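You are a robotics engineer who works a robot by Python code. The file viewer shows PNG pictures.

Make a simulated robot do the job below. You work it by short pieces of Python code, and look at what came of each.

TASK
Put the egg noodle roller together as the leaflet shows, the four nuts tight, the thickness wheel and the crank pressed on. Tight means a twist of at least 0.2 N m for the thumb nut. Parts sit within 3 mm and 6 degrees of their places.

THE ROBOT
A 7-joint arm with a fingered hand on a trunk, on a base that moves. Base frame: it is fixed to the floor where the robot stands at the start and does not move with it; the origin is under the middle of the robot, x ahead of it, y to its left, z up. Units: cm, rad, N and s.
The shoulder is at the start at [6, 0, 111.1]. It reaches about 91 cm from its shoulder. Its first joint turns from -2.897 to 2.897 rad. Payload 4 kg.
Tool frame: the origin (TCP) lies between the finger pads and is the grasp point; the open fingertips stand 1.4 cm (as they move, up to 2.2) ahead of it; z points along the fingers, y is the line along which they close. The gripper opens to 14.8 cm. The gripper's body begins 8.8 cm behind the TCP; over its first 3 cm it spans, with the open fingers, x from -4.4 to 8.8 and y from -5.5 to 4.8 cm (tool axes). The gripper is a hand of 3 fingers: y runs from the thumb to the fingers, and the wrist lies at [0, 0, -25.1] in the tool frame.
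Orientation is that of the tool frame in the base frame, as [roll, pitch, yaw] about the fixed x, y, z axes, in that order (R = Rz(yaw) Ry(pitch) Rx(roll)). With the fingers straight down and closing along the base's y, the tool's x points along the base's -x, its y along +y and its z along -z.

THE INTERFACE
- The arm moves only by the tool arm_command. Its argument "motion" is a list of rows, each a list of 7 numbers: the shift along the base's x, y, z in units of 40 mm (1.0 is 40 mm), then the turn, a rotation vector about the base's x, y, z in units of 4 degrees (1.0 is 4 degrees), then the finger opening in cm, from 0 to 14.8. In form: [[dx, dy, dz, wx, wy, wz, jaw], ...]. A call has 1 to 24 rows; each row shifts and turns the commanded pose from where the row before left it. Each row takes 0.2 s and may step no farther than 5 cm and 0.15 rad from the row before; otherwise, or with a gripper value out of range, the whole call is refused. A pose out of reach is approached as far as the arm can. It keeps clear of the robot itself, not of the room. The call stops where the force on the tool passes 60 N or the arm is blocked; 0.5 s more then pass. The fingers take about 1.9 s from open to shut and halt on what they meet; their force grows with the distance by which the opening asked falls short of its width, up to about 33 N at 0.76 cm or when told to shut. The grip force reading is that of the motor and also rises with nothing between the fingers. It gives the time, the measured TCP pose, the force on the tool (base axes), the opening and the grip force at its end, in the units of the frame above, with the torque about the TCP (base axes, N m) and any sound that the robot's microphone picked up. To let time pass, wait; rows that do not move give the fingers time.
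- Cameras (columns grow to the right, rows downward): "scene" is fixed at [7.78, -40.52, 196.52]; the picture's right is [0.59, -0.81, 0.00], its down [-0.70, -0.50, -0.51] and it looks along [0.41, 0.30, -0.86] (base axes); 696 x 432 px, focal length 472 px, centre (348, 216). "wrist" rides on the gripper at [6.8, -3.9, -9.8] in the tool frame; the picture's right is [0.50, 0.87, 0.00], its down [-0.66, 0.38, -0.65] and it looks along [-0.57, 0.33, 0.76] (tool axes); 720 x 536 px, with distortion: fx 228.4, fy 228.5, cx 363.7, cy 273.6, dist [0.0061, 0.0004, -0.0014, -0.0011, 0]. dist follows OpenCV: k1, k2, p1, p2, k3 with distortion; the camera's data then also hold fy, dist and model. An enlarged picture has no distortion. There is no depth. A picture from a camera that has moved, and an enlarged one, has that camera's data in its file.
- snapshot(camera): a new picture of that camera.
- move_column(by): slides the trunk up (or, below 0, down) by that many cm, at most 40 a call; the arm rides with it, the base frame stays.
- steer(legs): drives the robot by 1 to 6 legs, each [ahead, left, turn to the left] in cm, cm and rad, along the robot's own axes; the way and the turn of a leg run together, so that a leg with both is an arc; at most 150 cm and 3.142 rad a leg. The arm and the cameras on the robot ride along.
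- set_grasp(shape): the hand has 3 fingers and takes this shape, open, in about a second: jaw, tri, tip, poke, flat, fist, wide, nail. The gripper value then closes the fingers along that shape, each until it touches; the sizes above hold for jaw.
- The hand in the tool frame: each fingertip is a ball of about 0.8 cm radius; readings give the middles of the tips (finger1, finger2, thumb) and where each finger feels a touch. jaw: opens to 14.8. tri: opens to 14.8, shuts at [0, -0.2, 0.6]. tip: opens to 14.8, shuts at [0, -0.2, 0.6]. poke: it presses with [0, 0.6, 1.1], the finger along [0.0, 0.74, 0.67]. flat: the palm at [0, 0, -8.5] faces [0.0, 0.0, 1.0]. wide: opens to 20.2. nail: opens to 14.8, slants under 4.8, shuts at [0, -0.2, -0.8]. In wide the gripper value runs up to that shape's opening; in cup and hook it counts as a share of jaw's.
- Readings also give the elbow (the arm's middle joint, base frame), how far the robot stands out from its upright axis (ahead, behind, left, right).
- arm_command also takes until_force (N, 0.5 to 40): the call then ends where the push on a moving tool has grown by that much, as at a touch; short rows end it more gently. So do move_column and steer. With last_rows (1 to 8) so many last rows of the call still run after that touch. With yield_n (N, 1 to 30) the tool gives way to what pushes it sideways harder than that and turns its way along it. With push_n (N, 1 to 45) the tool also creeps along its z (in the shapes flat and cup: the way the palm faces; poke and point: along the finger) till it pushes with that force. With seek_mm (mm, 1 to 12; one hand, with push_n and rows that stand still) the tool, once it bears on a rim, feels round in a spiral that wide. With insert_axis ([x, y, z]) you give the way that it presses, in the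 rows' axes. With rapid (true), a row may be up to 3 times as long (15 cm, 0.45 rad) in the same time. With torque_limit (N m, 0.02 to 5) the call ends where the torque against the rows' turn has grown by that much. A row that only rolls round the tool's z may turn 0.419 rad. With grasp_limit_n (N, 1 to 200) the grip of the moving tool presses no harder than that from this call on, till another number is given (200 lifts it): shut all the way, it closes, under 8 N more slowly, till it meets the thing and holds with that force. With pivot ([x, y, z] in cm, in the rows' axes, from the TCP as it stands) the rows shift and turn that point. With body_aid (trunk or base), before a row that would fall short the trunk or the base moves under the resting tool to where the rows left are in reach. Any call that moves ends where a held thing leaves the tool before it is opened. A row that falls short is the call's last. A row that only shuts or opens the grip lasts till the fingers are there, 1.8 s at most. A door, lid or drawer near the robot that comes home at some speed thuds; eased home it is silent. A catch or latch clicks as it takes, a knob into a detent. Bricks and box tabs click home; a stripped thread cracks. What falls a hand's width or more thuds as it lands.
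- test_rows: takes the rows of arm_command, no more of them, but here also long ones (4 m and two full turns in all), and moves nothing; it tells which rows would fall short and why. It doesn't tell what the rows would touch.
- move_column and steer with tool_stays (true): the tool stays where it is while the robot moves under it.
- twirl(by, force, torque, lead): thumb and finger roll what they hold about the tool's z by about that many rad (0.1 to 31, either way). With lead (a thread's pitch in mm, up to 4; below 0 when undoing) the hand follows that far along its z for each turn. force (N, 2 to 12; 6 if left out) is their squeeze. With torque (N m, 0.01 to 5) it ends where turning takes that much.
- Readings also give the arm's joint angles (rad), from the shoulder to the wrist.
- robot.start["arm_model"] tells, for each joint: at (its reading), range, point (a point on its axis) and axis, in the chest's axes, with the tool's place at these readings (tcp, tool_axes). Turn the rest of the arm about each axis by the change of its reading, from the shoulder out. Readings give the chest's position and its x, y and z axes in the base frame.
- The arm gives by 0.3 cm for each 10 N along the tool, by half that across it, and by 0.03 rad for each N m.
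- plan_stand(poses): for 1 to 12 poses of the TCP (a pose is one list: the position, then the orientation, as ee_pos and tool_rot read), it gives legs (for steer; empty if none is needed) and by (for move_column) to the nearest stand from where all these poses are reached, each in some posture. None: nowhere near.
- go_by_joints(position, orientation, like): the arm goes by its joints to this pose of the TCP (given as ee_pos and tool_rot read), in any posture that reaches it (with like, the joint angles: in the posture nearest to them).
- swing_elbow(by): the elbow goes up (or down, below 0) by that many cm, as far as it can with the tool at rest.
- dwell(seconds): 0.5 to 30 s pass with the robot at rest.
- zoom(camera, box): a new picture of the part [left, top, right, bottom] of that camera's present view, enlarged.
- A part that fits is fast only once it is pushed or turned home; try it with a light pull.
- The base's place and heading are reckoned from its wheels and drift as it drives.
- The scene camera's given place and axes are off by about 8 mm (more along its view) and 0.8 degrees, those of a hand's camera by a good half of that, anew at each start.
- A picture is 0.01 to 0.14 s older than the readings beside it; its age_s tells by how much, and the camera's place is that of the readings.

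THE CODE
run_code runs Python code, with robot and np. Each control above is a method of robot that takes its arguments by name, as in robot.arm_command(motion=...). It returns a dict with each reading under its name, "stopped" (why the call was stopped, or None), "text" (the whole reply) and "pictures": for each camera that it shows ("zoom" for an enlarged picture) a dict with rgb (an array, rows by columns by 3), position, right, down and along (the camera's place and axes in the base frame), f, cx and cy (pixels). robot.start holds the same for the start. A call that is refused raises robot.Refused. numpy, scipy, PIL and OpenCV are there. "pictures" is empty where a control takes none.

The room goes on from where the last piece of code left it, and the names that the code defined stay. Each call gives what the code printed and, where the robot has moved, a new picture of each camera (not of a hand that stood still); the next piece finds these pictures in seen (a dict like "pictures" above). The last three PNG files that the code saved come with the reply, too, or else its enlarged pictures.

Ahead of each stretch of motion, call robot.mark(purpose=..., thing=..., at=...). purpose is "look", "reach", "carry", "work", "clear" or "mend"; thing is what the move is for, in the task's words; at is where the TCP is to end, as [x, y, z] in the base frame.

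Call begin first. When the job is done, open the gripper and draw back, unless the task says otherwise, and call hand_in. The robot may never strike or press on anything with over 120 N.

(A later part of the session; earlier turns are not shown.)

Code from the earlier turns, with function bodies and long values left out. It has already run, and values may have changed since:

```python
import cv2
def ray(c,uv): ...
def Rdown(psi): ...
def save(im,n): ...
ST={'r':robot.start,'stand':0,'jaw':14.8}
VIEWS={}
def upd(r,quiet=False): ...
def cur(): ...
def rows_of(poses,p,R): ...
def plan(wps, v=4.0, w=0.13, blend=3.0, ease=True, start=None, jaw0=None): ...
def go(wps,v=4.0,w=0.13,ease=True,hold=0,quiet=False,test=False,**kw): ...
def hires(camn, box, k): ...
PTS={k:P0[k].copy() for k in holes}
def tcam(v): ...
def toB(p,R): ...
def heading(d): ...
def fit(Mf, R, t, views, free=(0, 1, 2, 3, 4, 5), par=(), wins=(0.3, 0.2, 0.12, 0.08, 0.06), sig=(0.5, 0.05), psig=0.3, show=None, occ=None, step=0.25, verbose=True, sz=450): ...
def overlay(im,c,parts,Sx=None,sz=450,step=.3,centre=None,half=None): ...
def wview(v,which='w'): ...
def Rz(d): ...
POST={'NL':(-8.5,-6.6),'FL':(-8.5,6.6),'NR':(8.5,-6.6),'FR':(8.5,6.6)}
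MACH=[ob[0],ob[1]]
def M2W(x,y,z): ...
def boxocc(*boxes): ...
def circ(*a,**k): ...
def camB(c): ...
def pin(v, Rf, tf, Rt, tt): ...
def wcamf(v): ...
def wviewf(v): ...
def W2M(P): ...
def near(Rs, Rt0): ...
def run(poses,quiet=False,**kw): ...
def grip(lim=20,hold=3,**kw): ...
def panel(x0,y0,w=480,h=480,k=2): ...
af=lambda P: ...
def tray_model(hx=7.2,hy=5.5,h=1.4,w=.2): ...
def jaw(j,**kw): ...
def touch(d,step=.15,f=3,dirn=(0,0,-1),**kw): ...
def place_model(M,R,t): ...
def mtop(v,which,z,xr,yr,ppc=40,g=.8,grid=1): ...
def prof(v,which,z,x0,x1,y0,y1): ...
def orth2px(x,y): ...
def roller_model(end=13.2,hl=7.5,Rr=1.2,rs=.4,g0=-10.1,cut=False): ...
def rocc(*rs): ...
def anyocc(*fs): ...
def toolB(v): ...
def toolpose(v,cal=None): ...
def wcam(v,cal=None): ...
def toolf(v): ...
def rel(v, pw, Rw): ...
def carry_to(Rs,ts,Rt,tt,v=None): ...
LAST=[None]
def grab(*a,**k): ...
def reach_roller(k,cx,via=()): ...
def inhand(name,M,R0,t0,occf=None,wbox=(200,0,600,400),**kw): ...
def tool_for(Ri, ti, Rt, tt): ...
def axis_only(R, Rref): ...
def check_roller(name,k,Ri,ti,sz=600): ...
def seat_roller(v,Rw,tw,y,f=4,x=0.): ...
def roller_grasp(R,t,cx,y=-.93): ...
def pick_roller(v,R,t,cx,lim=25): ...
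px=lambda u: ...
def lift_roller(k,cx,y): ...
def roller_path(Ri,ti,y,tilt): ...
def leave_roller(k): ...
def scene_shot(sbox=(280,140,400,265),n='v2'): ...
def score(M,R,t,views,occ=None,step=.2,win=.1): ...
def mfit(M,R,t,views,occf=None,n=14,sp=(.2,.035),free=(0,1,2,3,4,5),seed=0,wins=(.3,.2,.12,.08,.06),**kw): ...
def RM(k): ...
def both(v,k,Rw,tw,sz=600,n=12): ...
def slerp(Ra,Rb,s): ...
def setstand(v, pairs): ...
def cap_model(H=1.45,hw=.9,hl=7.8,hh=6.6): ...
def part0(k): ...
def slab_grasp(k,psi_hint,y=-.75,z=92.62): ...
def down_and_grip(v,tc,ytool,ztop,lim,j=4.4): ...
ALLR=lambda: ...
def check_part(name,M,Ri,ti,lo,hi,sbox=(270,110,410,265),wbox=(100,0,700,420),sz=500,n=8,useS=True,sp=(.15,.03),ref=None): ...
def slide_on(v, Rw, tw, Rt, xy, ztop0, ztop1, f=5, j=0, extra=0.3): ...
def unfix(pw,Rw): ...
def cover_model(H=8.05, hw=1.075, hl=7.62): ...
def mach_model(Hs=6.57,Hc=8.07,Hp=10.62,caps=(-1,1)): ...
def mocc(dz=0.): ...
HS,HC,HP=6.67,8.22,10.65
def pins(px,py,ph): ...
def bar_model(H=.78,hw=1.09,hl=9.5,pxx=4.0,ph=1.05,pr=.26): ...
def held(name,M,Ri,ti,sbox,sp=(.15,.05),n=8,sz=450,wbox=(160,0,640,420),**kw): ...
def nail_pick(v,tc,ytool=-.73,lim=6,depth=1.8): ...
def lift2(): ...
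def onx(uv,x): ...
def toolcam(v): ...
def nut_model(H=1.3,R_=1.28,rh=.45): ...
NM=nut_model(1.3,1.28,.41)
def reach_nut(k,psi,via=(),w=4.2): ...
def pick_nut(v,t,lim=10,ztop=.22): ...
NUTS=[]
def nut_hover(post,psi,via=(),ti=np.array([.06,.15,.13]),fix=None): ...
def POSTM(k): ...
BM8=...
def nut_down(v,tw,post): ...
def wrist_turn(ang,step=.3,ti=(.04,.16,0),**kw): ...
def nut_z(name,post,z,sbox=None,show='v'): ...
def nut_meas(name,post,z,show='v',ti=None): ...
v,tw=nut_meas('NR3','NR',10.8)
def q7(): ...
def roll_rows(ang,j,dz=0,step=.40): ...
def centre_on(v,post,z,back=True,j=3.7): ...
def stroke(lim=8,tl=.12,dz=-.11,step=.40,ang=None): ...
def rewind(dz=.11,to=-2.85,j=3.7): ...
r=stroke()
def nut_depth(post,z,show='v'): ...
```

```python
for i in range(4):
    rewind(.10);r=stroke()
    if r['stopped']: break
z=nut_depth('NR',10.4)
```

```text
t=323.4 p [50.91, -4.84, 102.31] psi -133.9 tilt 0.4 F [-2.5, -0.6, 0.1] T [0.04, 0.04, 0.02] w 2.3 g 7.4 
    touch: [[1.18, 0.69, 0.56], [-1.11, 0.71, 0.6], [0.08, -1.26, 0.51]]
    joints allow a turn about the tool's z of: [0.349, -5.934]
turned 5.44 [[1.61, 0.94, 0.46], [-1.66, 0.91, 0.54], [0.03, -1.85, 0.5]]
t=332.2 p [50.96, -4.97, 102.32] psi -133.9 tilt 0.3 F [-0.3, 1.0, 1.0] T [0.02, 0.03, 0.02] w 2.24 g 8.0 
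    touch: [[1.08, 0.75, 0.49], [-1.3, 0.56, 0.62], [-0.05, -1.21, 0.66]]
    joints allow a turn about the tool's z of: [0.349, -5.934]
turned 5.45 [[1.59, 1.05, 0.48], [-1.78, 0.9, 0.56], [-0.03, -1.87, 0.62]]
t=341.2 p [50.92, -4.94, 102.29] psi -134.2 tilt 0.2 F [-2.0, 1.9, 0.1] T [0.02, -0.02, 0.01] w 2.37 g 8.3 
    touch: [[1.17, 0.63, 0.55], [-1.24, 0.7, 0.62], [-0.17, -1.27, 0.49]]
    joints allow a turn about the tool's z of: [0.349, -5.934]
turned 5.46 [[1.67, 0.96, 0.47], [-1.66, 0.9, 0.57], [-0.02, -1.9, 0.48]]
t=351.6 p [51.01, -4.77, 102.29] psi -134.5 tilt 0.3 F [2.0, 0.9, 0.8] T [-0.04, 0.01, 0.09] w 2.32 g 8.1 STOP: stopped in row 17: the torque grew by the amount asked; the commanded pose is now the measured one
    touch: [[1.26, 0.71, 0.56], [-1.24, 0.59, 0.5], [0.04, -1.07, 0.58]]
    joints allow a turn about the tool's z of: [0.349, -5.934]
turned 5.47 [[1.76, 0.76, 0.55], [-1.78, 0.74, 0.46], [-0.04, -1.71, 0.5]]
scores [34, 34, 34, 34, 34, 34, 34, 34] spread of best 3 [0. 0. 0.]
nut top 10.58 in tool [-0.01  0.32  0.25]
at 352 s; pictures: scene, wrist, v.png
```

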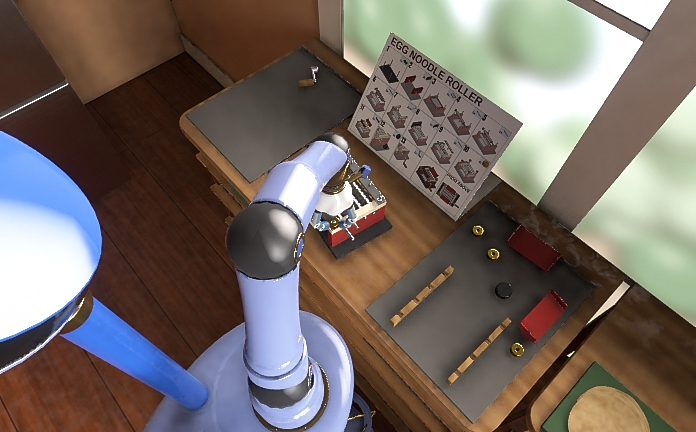

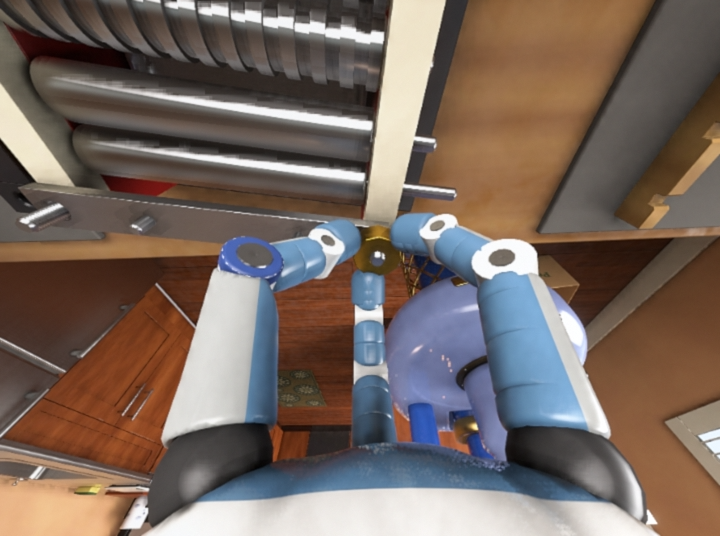

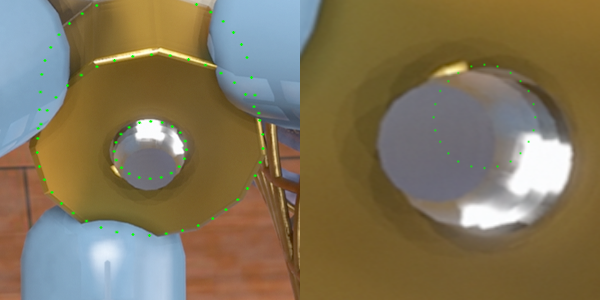

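```python
import inspect
print(ST.keys())
print(cur())
```

```text
dict_keys(['r', 'stand', 'jaw'])
(array([ 51.01,  -4.77, 102.29]), array([[ 0.71, -0.7 ,  0.  ],
       [-0.7 , -0.71,  0.  ],
       [-0.  , -0.01, -1.  ]]))
at 352 s; pictures: none, as the robot has not moved
```

```python
robot.mark(purpose='work',thing='nut',at=cur()[0].tolist())
r=rewind(0.0,to=1.2)
r=grip(25,2)
q0=q7()
r=upd(robot.arm_command(motion=roll_rows(1.4,0,-.02,.06),torque_limit=.28))
print('turned',q7()-q0,r['fingertips'])
print(r['text'])
v=grab('t1',wbox=(260,140,480,340),wk=4)
save(v['wi'],'v')
```

```text
t=355.4 p [50.96, -4.84, 102.33] psi -47.6 tilt 0.1 F [0.8, 0.8, -0.2] T [0.01, 0.03, -0.03] w 2.23 g 17.9 
    mean force: [0.18, -0.16, 0.36]
    touch: [[1.04, 0.73, 0.48], [-1.29, 0.78, 0.63], [-0.16, -1.21, 0.49]]
    joints allow a turn about the tool's z of: [1.745, -4.363]
tips [[1.44, 0.7, 0.52], [-1.85, 0.9, 0.63], [-0.06, -1.7, 0.56]]
t=359.6 p [51.05, -4.69, 102.31] psi -80.9 tilt 0.3 F [0.5, -1.4, -0.1] T [0.0, 0.05, 0.29] w 2.19 g 25.3 STOP: stopped in row 11: the torque grew by the amount asked; the commanded pose is now the measured one
    touch: [[0.94, 0.81, 0.53], [-1.3, 0.7, 0.48], [0.01, -1.14, 0.48]]
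    joints allow a turn about the tool's z of: [1.222, -4.887]
turned 0.569 [[1.37, 1.08, 0.45], [-1.73, 0.99, 0.44], [-0.06, -1.7, 0.56]]
clock: 359.6
ee_pos: [51.05, -4.69, 102.31]
tool_rot: [-3.139, 0.004, 0.158]
force: [0.5, -1.4, -0.1]
ft_torque: [0.0, 0.05, 0.29]
gripper_width: 2.19
gripper_force: 25.3
shape: tip
fingertips: [[1.37, 1.08, 0.45], [-1.73, 0.99, 0.44], [-0.06, -1.7, 0.56]]
touch: [[0.94, 0.81, 0.53], [-1.3, 0.7, 0.48], [0.01, -1.14, 0.48]]
joint angles: [-0.457, 0.175, -0.059, 2.039, 0.016, 0.932, 1.813]
elbow: [25.18, -15.72, 143.81]
joints allow a turn about the tool's z of: [1.222, -4.887]
trunk travel left (down, up): [-54.7, 4.3]
robot x, y, heading: [10.47, -19.96, 0.012]
stands out: [49.3, 35.2, 32.2, 32.3]
chest position: [10.74, -19.96, 111.14]
chest axes: [[1.0, 0.0091, -0.0001], [-0.0091, 1.0, 0.0], [0.0001, 0.0, 1.0]]
stopped in row 11: the torque grew by the amount asked; the commanded pose is now the measured one
at 360 s; pictures: scene, wrist, v.png
```

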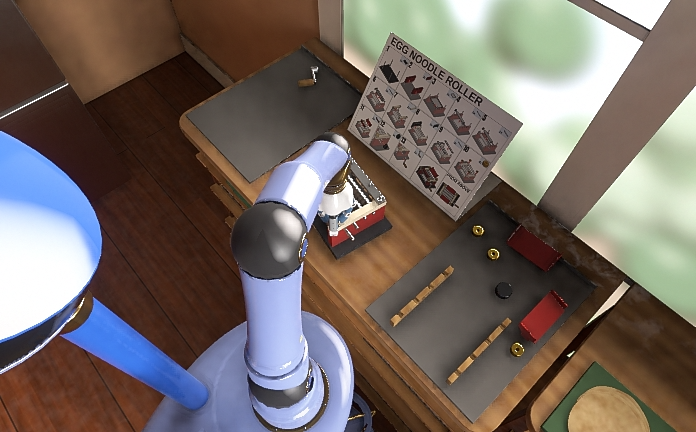

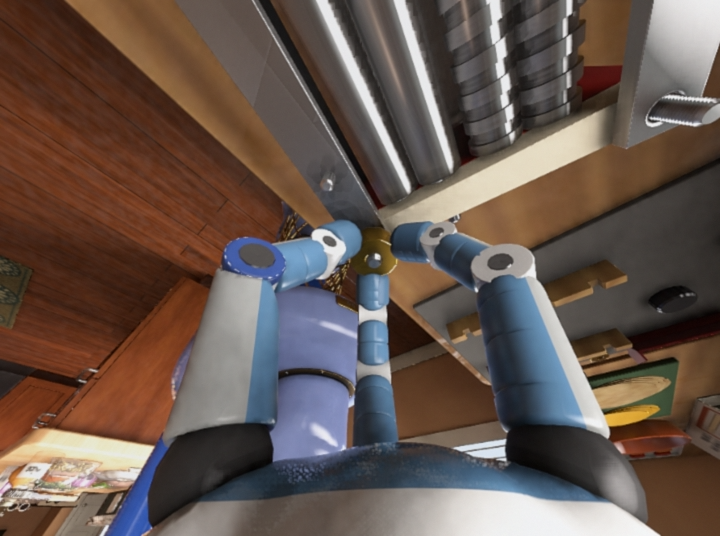

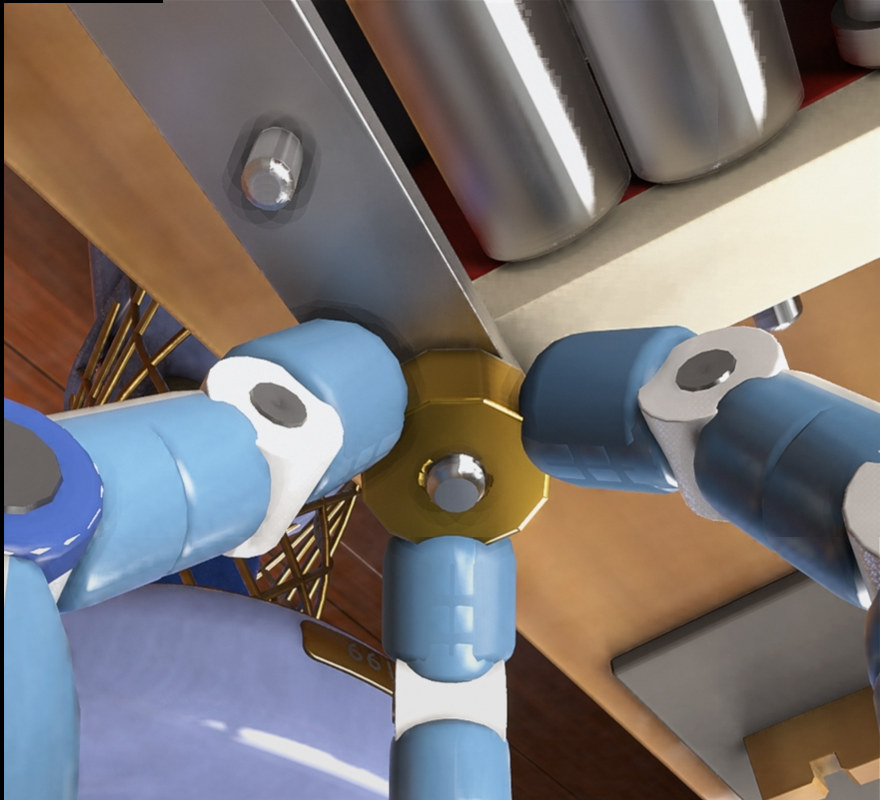

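```python
NUTS.append(M2W(8.5,-6.6,10.33))
p,R=cur()
robot.mark(purpose='clear',thing='nut',at=(p+[0,0,4]).tolist())
r=run([(p,R,3.8),(p+[0,0,1],Rz(np.radians(3))@R if False else R,3.8)],quiet=True)
print(Rz(90))
pb,Rb=toB(PTS['nut3']+[0,0,1.5],Rdown(100))
via=[(p+[0,-1,4.5],Rdown(-68),4.0),(np.array([53,-28,107.]),Rdown(15),4.0),(pb+[0,3,8],Rdown(85),4.0)]
go(via+[(pb+[0,0,3.5],Rb,4.1),(pb,Rb,3.8)],test=True)
v,t=reach_nut('nut3',100,via,3.8)
print(q7())
```

```text
[[ 0. -1.  0.]
 [ 1.  0.  0.]
 [ 0.  0.  1.]]
27 every row is in reach
fingertips at the last pose, as now bent (base frame): [[51.4, -53.0, 93.0], [56.0, -52.0, 93.0], [54.4, -56.5, 93.0]]
t=367.6 p [53.82, -53.79, 93.64] psi 100.7 tilt 0.1 F [0.3, 0.5, -0.5] T [0.03, -0.01, 0.0] w 3.81 g 0.1 
    joints allow a turn about the tool's z of: [6.283, -1.222]
fit: n 230 inl 0.83 t [ 52.98 -54.2   92.43] dt [-0.1   0.09  0.34] drot [0. 0. 0.] par [] sd [0.03, 0.02, 0.05]
in tool [-0.09  0.16  1.2 ] [[2.29, 1.42, 0.56], [-2.39, 1.47, 0.62], [0.05, -2.75, 0.57]]
-2.592
at 368 s; pictures: scene, wrist, v.png
```

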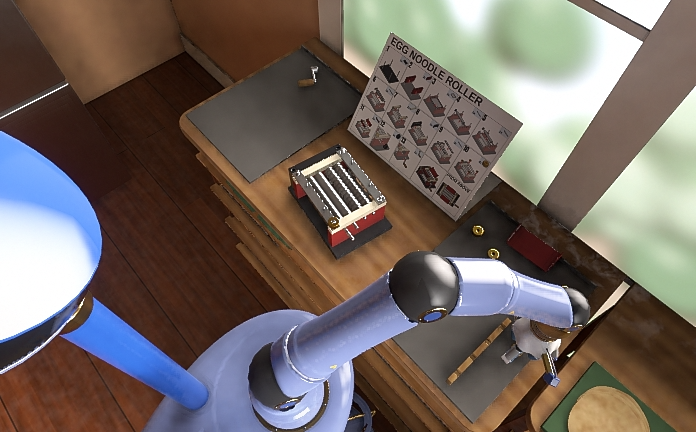

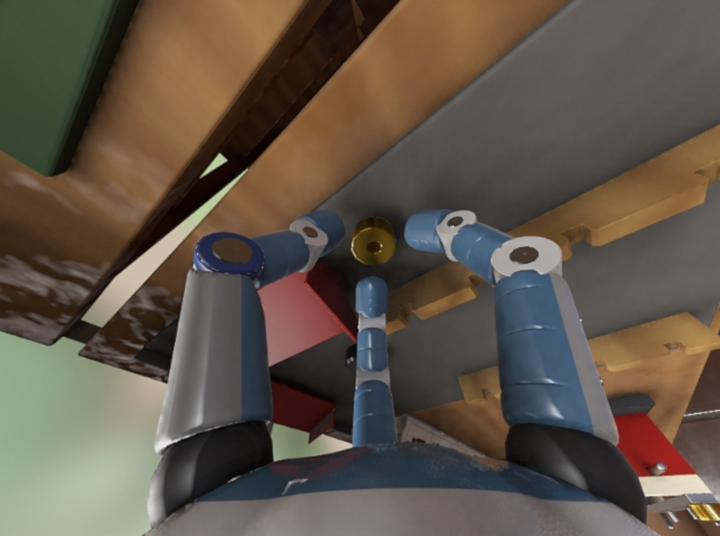

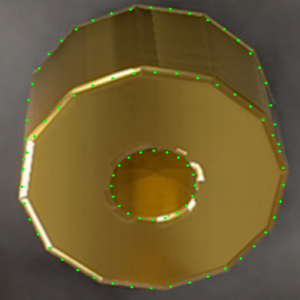

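```python
r=pick_nut(v,t,lim=10,ztop=.15)
print(r['touch'] if 'touch' in r else None)
v=grab('n3g',wbox=(300,170,440,310),wk=6)
p,R=toolpose(v)
_,t2=fit(NM,np.eye(3),p+R@[0,.1,.2],[wview(v)],free=(0,1,2),step=.1,sig=(.12,.05),wins=(.4,.3,.2,.1,.06),show='v',sz=400)
print('in tool',R.T@(t2-p))
```

```text
t=368.8 p [53.97, -53.57, 92.55] psi 100.6 tilt 0.2 F [-0.3, -0.7, -0.2] T [-0.01, 0.0, 0.01] w 3.81 g 0.1 
    joints allow a turn about the tool's z of: [6.283, -1.222]
t=370.6 p [53.98, -53.58, 92.54] psi 100.6 tilt 0.3 F [0.0, -0.7, 0.2] T [0.01, 0.01, -0.05] w 2.29 g 9.9 
    mean force: [-0.02, 0.13, 0.12]
    touch: [[1.16, 0.61, 0.56], [-1.1, 0.72, 0.46], [0.0, -1.24, 0.5]]
    joints allow a turn about the tool's z of: [6.283, -1.222]
tips [[1.61, 0.83, 0.61], [-1.6, 0.84, 0.48], [0.01, -1.88, 0.63]]
[[1.16, 0.61, 0.56], [-1.1, 0.72, 0.46], [0.0, -1.24, 0.5]]
fit: n 147 inl 0.78 t [ 53.01 -54.2   92.32] dt [-0.02 -0.08 -0.01] drot [0. 0. 0.] par [] sd [0.04, 0.03, 0.06]
in tool [0.04 0.03 0.21]
at 371 s; pictures: scene, wrist, v.png
```

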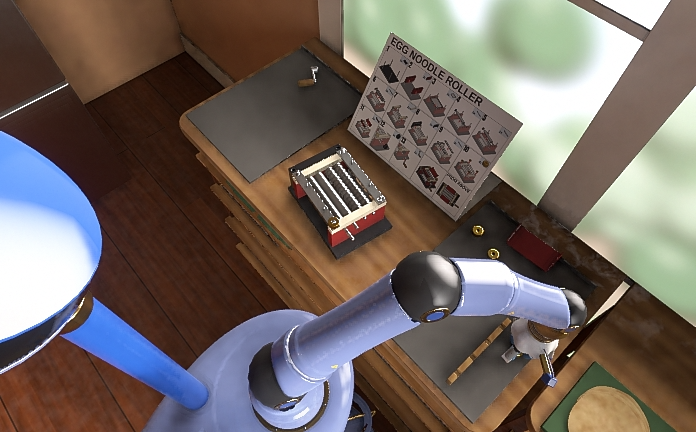

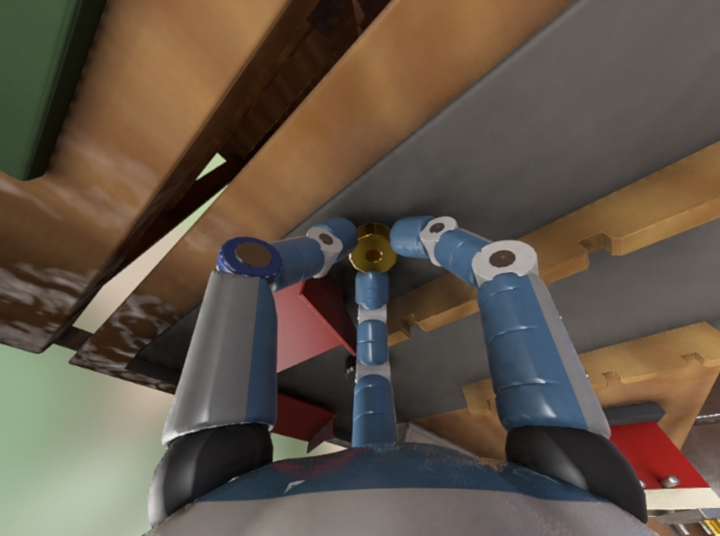

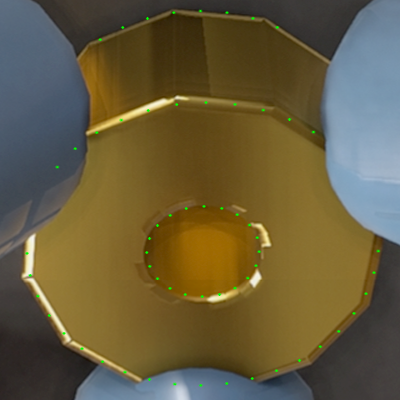

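```python
p,R=cur()
robot.mark(purpose='carry',thing='nut',at=toB(M2W(*POST['NL'],HP+1.3),Rdown(190))[0].tolist())
via=[(p+[0,0,2],R),(p+[0,2,7],Rdown(103)),(np.array([54,-30,107.5]),Rdown(125)),(np.array([55,-6,108.]),Rdown(162))]
v,Rw,tw=nut_hover('NL',190,via,ti=np.array([.04,.05,.2]),fix=True)
print(q7())
```

```text
t=375.2 p [57.29, 11.16, 104.74] psi -169.6 tilt 0.4 F [0.9, 0.7, -0.5] T [0.02, -0.02, 0.04] w 2.33 g 9.6 
    touch: [[1.12, 0.65, 0.6], [-1.11, 0.73, 0.67], [0.0, -1.3, 0.58]]
    joints allow a turn about the tool's z of: [6.283, -1.047]
fit: n 522 inl 0.90 t [59.76  0.08 91.79] dt [-0.23 -0.04  0.18] drot [0. 0. 0.] par [] sd [0.01, 0.01, 0.03, 0.06]
scores [45, 44, 44, 44, 43, 43] spread of best 3 [0.01 0.   0.01]
nut [-0.23  0.13 12.88] in tool [0.   0.04 0.17]
-2.501
at 375 s; pictures: scene, wrist, v.png
```

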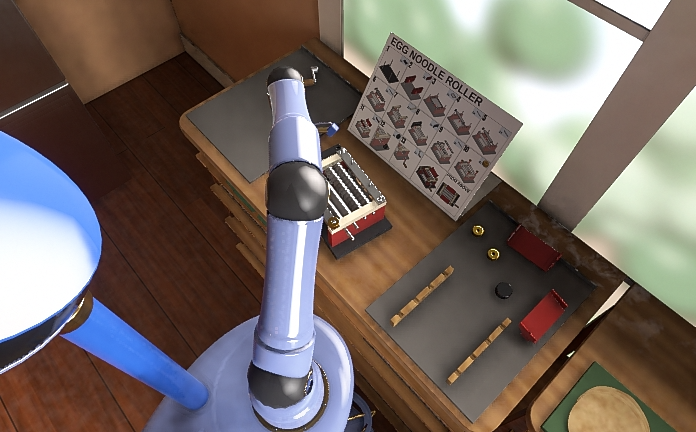

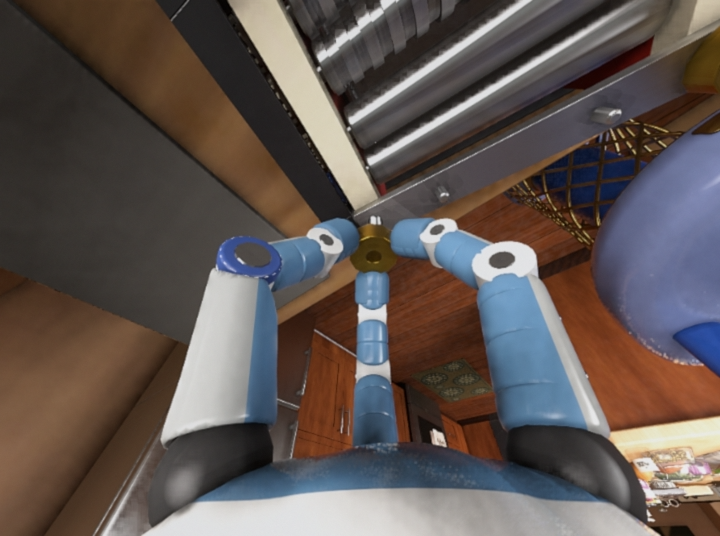

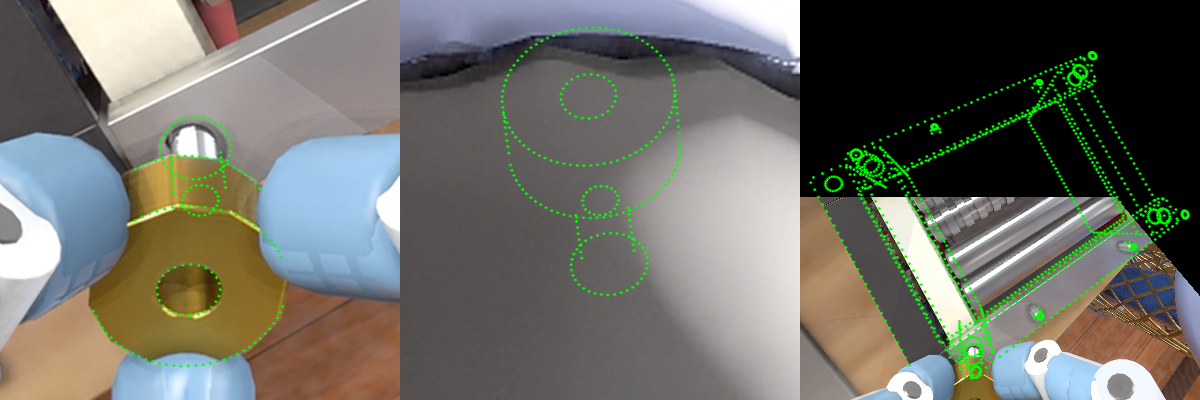

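```python
r=nut_down(v,tw,'NL')
print(r['force'])
r=jaw(3.6)
v,tw=nut_meas('NLa','NL',10.86)
```

```text
t=377.9 p [56.97, 10.95, 103.4] psi -169.8 tilt 0.3 F [1.8, 2.2, 0.7] T [-0.01, 0.02, 0.03] w 2.28 g 9.6 
    touch: [[1.14, 0.62, 0.58], [-1.1, 0.77, 0.59], [0.0, -1.3, 0.53]]
    joints allow a turn about the tool's z of: [6.283, -1.047]
nut bottom at about 10.24 [[1.63, 0.93, 0.56], [-1.46, 1.01, 0.55], [-0.03, -1.76, 0.57]]
[1.8, 2.2, 0.7]
scores [25, 25, 25, 25, 25, 25, 25, 18] spread of best 3 [0. 0. 0.]
nut top 11.33 in tool [ 0.25 -0.3   0.03]
at 379 s; pictures: scene, wrist, v.png
```

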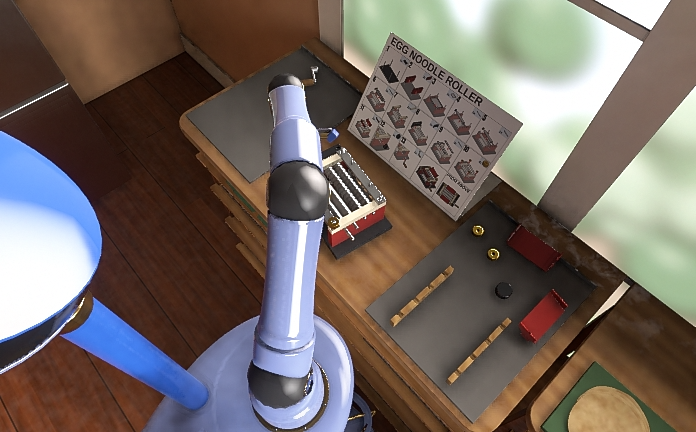

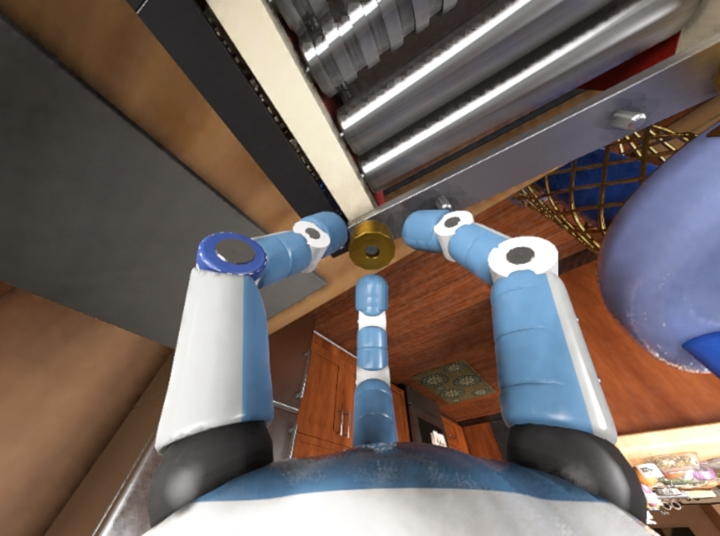

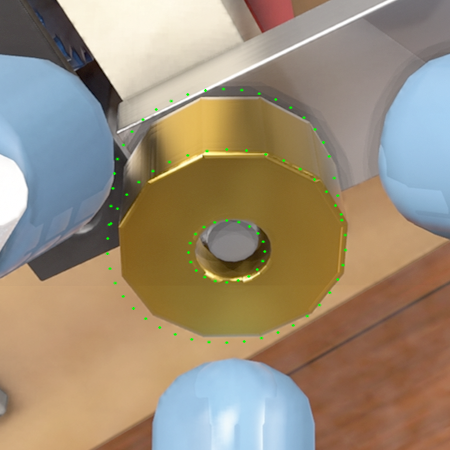

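```python
def nut_direct(name,guess=(0,0,.7),v=None):
    v=grab(name,wbox=(300,170,440,310),wk=6) if v is None else v
    p,R=toolpose(v)
    Rn,t=mfit(NM,np.eye(3),p+R@np.array(guess),[wview(v)],n=12,sp=(.2,.02),free=(0,1,2),step=.08,wins=(.3,.15,.1,.06,.04))
    d=R.T@(t-p);print('nut top in tool',d)
    a=wview(v);save(overlay(a[0],a[1],[(NM,Rn,t)],None,450,.15,t-[0,0,.5],2.2),'v');return v,d
v_,d=nut_direct('NLb')
p,R=toolf(v);print(W2M(p),W2M(toolpose(v)[0]))
p,R=toolf(VIEWS['NLh']);print(W2M(p),W2M(toolpose(VIEWS['NLh'])[0]))
```

```text
scores [68, 68, 68, 68, 68, 68, 68, 68] spread of best 3 [0. 0. 0.]
nut top in tool [-0.   -0.04  0.53]
[-8.56 -6.98 11.36] [-8.32 -6.84 11.74]
[-8.76 -6.43 13.05] [-8.64 -6.63 13.23]
at 379 s; pictures: v.png
```

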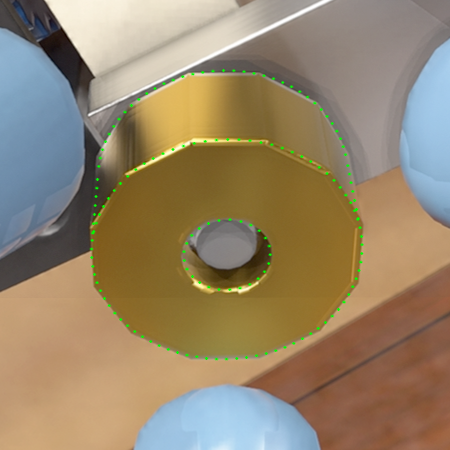

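```python
def centre_d(d,j=3.6,zt=-.05):
    p,R=cur();pn=p+R@(np.array(d)-[0,.03,zt]);Rn=Rdown(heading(R[:,1]))
    rows=rows_of([((p+pn)/2,slerp(R,Rn,.5),j),(pn,Rn,j)],p,R)
    if q7()>-2.7: rows+=roll_rows(-2.85-q7(),j)
    ST['jaw']=j;return upd(robot.arm_command(motion=rows))
def run_down(nmax=4,lim=8):
    for i in range(nmax):
        r=stroke(lim,.12)
        if r['stopped'] or abs(r['force'][2])>6 or np.hypot(*r['force'][:2])>8: return r
        r=rewind(.09)
    return r
robot.mark(purpose='work',thing='nut',at=(cur()[0]-[0,0,.7]).tolist())
r=centre_d(d)
r=run_down(4)
v_,d=nut_direct('NLc',(0,0,.3))
```

```text
t=380.3 p [56.86, 10.96, 102.82] psi -148.9 tilt 0.1 F [-0.3, -0.1, 0.1] T [-0.03, -0.04, 0.01] w 3.63 g 0.0 
    joints allow a turn about the tool's z of: [6.283, -0.698]
t=384.6 p [56.96, 11.1, 102.55] psi -114.3 tilt 0.1 F [-0.5, -0.2, -0.2] T [0.03, -0.01, 0.02] w 2.24 g 5.4 
    touch: [[1.02, 0.71, 0.59], [-1.2, 0.62, 0.65], [0.07, -1.39, 0.58]]
    joints allow a turn about the tool's z of: [1.047, -6.283]
turned 5.18 [[1.51, 0.96, 0.59], [-1.71, 0.9, 0.63], [-0.05, -1.87, 0.61]]
t=393.0 p [56.89, 11.03, 102.57] psi -116.1 tilt 0.2 F [-0.5, 1.2, -0.5] T [0.04, 0.0, 0.04] w 2.18 g 5.9 
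    touch: [[1.05, 0.67, 0.55], [-1.18, 0.63, 0.64], [0.12, -1.22, 0.62]]
    joints allow a turn about the tool's z of: [1.047, -6.283]
turned 4.79 [[1.58, 0.88, 0.56], [-1.73, 0.93, 0.62], [-0.02, -1.92, 0.66]]
t=401.4 p [56.97, 11.0, 102.63] psi -116.9 tilt 0.2 F [0.4, 2.8, -0.8] T [0.02, -0.02, 0.05] w 1.99 g 7.9 
    touch: [[1.14, 0.71, 0.49], [-1.28, 0.61, 0.63], [-0.03, -1.27, 0.69]]
    joints allow a turn about the tool's z of: [1.047, -6.283]
turned 4.79 [[1.64, 0.87, 0.55], [-1.68, 0.88, 0.58], [-0.05, -1.82, 0.71]]
t=410.0 p [56.99, 10.87, 102.6] psi -116.4 tilt 0.1 F [-0.1, 3.1, 0.5] T [0.03, 0.03, -0.01] w 2.23 g 8.4 
    touch: [[0.96, 0.58, 0.64], [-1.36, 0.56, 0.6], [-0.05, -1.28, 0.59]]
    joints allow a turn about the tool's z of: [1.047, -6.283]
turned 4.78 [[1.51, 0.92, 0.41], [-1.68, 0.82, 0.54], [-0.04, -1.87, 0.59]]
scores [57, 57, 57, 57, 57, 57, 57, 57] spread of best 3 [0. 0. 0.]
nut top in tool [-0.03  0.03  0.35]
at 414 s; pictures: scene, wrist, v.png
```

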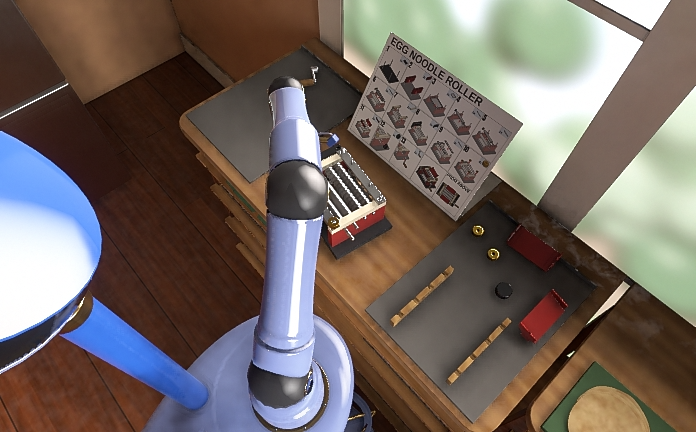

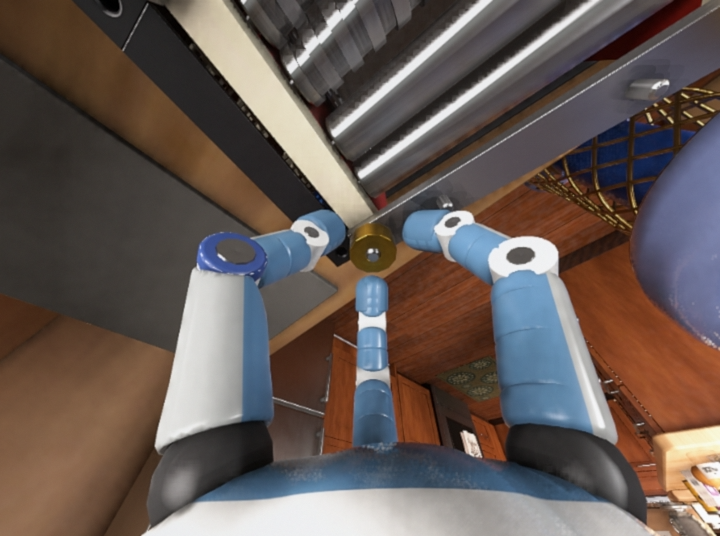

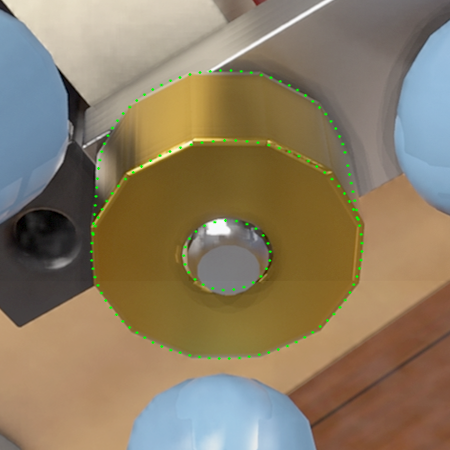

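```python
def final_stroke(lim=22,tl=.1,dz=-.08,step=.3):
    ang=2.85-q7();ST['jaw']=0;h0=heading(cur()[1][:,1])
    r=upd(robot.arm_command(motion=[[0,0,0,0,0,0,0]]*2+roll_rows(ang,0,dz*ang/5.7,step),grasp_limit_n=lim,torque_limit=tl))
    print('asked %.2f turned %.2f q7 %.2f'%(ang,np.radians((h0-heading(cur()[1][:,1]))%360),q7()),r['fingertips']);return r
r=final_stroke()
```

```text
t=419.5 p [56.89, 10.95, 103.03] psi -114.4 tilt 0.1 F [-1.0, -0.1, 0.3] T [0.02, 0.05, 0.03] w 1.92 g 22.0 STOP: stopped in row 20: the torque grew by the amount asked; the commanded pose is now the measured one
    touch: [[0.93, 0.84, 1.3], [-1.24, 0.49, 1.36], [-0.05, -1.39, 1.18]]
    joints allow a turn about the tool's z of: [1.047, -6.283]
asked 5.24 turned 5.21 q7 2.37 [[1.2, 0.56, 0.43], [-1.33, 0.64, 0.4], [-0.01, -1.15, 0.45]]
at 420 s; pictures: scene, wrist
```

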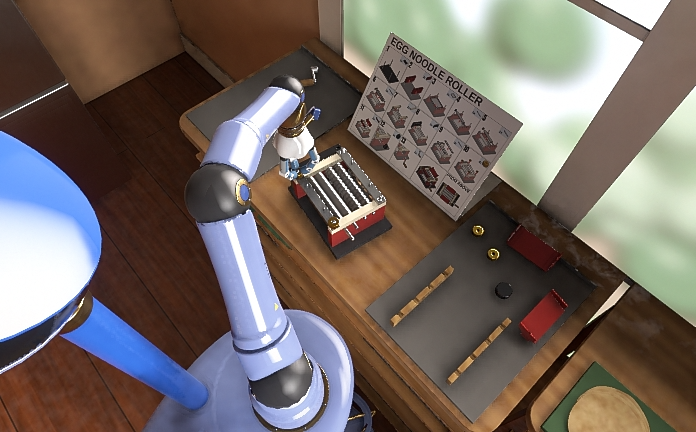

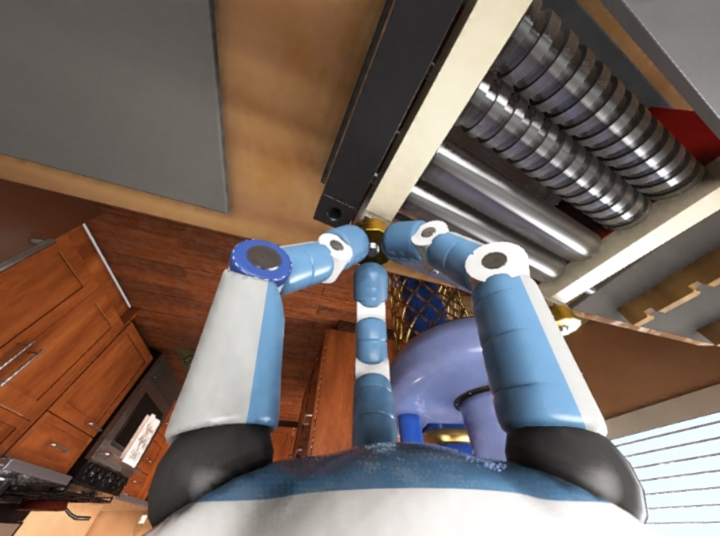

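```python
robot.mark(purpose='mend',thing='nut',at=(cur()[0]-[0,0,.6]).tolist())
r=rewind(-.3,to=-1.0)
upd(r)
v_,d=nut_direct('NLd',(0,0,.5))
v=grab('NLd2',wbox=(60,0,660,420),wk=3,sbox=(270,120,410,265))
p,R=toolpose(v)
oc=anyocc(mocc(),boxocc((np.eye(3),M2W(*POST['NL'],10.4),[-1.4,-1.4,-1.8],[1.4,1.4,.5]),*[(np.eye(3),t_,[-1.3,-1.3,-1.3],[1.3,1.3,.4]) for t_ in NUTS]))
Rf,tf=fit(BM8,*MACH,[wview(v)],step=.15,occ=oc,free=(0,1,2,5),wins=(.6,.4,.3,.2,.12,.08,.06),show='v2',sz=600);pin(v,Rf,tf,*MACH)
p,R=toolf(v);print('TCP',W2M(p),'nut',W2M(p+R@d))
```

```text
t=422.6 p [56.93, 10.86, 102.74] psi 78.7 tilt 0.3 F [-0.9, -0.1, -0.3] T [0.0, -0.01, -0.01] w 3.69 g 0.2 
    joints allow a turn about the tool's z of: [4.363, -2.967]
scores [59, 57, 57, 57, 55, 54, 53, 53] spread of best 3 [0. 0. 0.]
nut top in tool [0.05 0.14 0.68]
fit: n 1035 inl 0.86 t [59.75  0.11 91.72] dt [-0.23 -0.01  0.11] drot [0.   0.   0.07] par [] sd [0.01, 0.01, 0.01, 0.05]
TCP [-8.34 -6.63 11.05] nut [-8.47 -6.71 10.38]
at 423 s; pictures: scene, wrist, v.png, v2.png
```

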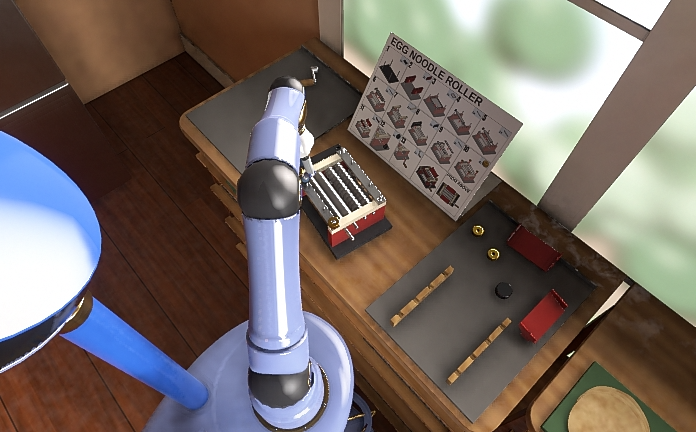

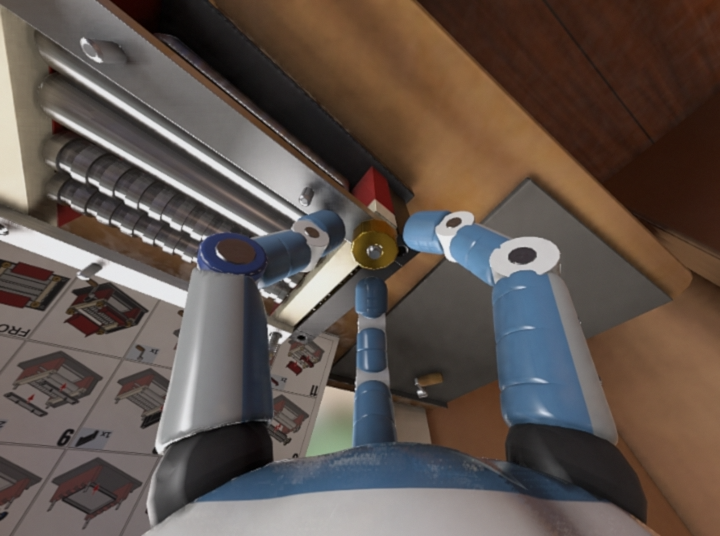

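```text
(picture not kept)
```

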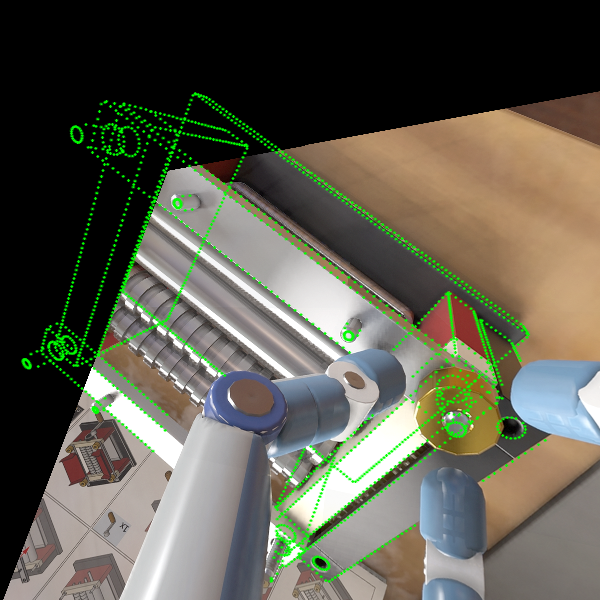

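```python
def tighten(lim=20,target=.29):
    ST['jaw']=0;h0=heading(cur()[1][:,1]);ang=min(2.8-q7(),4.4)
    r=upd(robot.arm_command(motion=[[0,0,0,0,0,0,0]]*2+roll_rows(ang,0,0,.2),grasp_limit_n=lim,torque_limit=.13))
    print('turned %.2f q7 %.2f'%(np.radians((h0-heading(cur()[1][:,1]))%360),q7()),r['fingertips'])
    if not r['stopped'] or max(t[2] for t in r['touch'])>.95: return r
    Tz=r['ft_torque'][2]
    if Tz<target-.03 and q7()<2.6:
        h0=heading(cur()[1][:,1])
        r=upd(robot.arm_command(motion=roll_rows(min(1.2,2.85-q7()),0,0,.06),torque_limit=max(.05,target-max(Tz,0))))
        print('turned %.2f q7 %.2f'%(np.radians((h0-heading(cur()[1][:,1]))%360),q7()),r['fingertips'])
    return r
p,R=toolf(v);pn,Rn=rel(v,M2W(-8.48,-6.65,10.63),Rdown(heading(R[:,1])))
robot.mark(purpose='work',thing='nut',at=pn.tolist())
r=run([((pn+cur()[0])/2,Rn,3.6),(pn,Rn,3.6)],until_force=2.5)
if not r['stopped']: r=tighten()
```

```text
t=423.4 p [57.08, 11.01, 102.19] psi 78.7 tilt 0.5 F [-0.4, -0.5, -0.4] T [0.01, 0.02, 0.02] w 3.63 g 0.0 
    joints allow a turn about the tool's z of: [4.363, -2.967]
t=425.6 p [56.72, 11.28, 102.17] psi 46.2 tilt 0.1 F [-5.2, 4.5, -0.4] T [-0.02, -0.01, 0.03] w 2.16 g 20.0 STOP: stopped in row 7: the torque grew by the amount asked; the commanded pose is now the measured one
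    touch: [[0.98, 0.33, 0.53], [-1.15, 0.93, 0.5], [-0.06, -1.27, 0.51]]
    joints allow a turn about the tool's z of: [3.84, -3.491]
turned 0.57 q7 -0.17 [[1.35, 0.39, 0.6], [-1.52, 1.31, 0.48], [-0.06, -1.74, 0.51]]
t=426.8 p [56.79, 11.42, 102.2] psi 38.3 tilt 0.3 F [-2.8, 1.7, -0.5] T [0.03, 0.04, 0.33] w 2.22 g 20.0 STOP: stopped in row 4: the torque grew by the amount asked; the commanded pose is now the measured one
    touch: [[0.96, 0.43, 0.41], [-1.16, 0.9, 0.48], [0.03, -1.27, 0.49]]
    joints allow a turn about the tool's z of: [3.665, -3.665]
turned 0.14 q7 -0.04 [[1.41, 0.51, 0.43], [-1.52, 1.31, 0.48], [-0.06, -1.74, 0.51]]
at 427 s; pictures: scene, wrist
```

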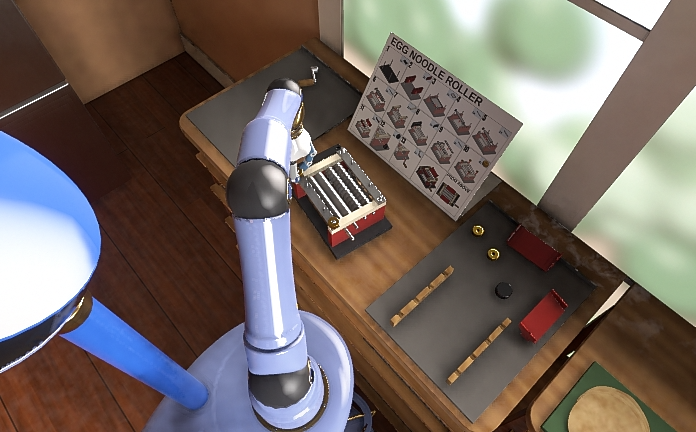

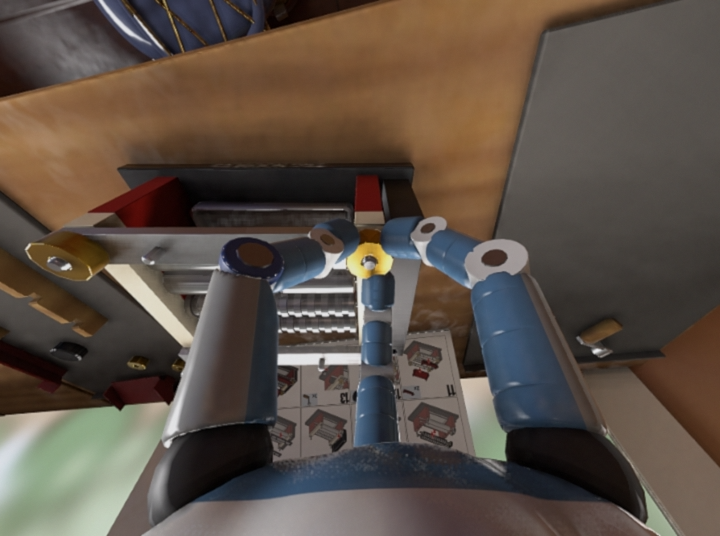

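```python
NUTS.append(M2W(-8.5,-6.6,10.33))
vv=grab('NLe',wbox=(0,180,440,330),wk=3)
p,R=cur()
robot.mark(purpose='clear',thing='nut',at=(p+[0,0,4]).tolist())
r=run([(p,R,3.8),(p+[0,0,1],R,3.8)],quiet=True)
pb,Rb=toB(PTS['nut2']+[0,0,1.5],Rdown(100))
via=[(p+[0.5,-1.5,4.5],Rdown(44),4.0),(np.array([65,-18,107.]),Rdown(78),4.0),(pb+[-1,3,8],Rdown(96),4.0)]
go(via+[(pb+[0,0,3.5],Rb,4.1),(pb,Rb,3.8)],test=True)
v,t=reach_nut('nut2',100,via,3.8)
print(q7(),PTS['nut2'])
save(vv['wi'],'v2')
```

```text
17 every row is in reach
fingertips at the last pose, as now bent (base frame): [[69.4, -37.6, 93.0], [73.9, -36.7, 92.9], [72.4, -41.1, 93.0]]
t=432.6 p [71.78, -38.54, 93.59] psi 100.5 tilt 0.7 F [-0.1, -0.9, 0.0] T [0.0, 0.0, 0.03] w 3.76 g 0.1 
    joints allow a turn about the tool's z of: [5.585, -1.222]
fit: n 230 inl 0.89 t [ 70.82 -39.05  92.54] dt [-0.33  0.1   0.45] drot [0. 0. 0.] par [] sd [0.02, 0.02, 0.05]
in tool [0.14 0.26 1.14] [[2.32, 1.33, 0.6], [-2.33, 1.4, 0.55], [-0.01, -2.77, 0.63]]
-2.094 [ 71.15 -39.15  92.09]
at 433 s; pictures: scene, wrist, v.png, v2.png
```

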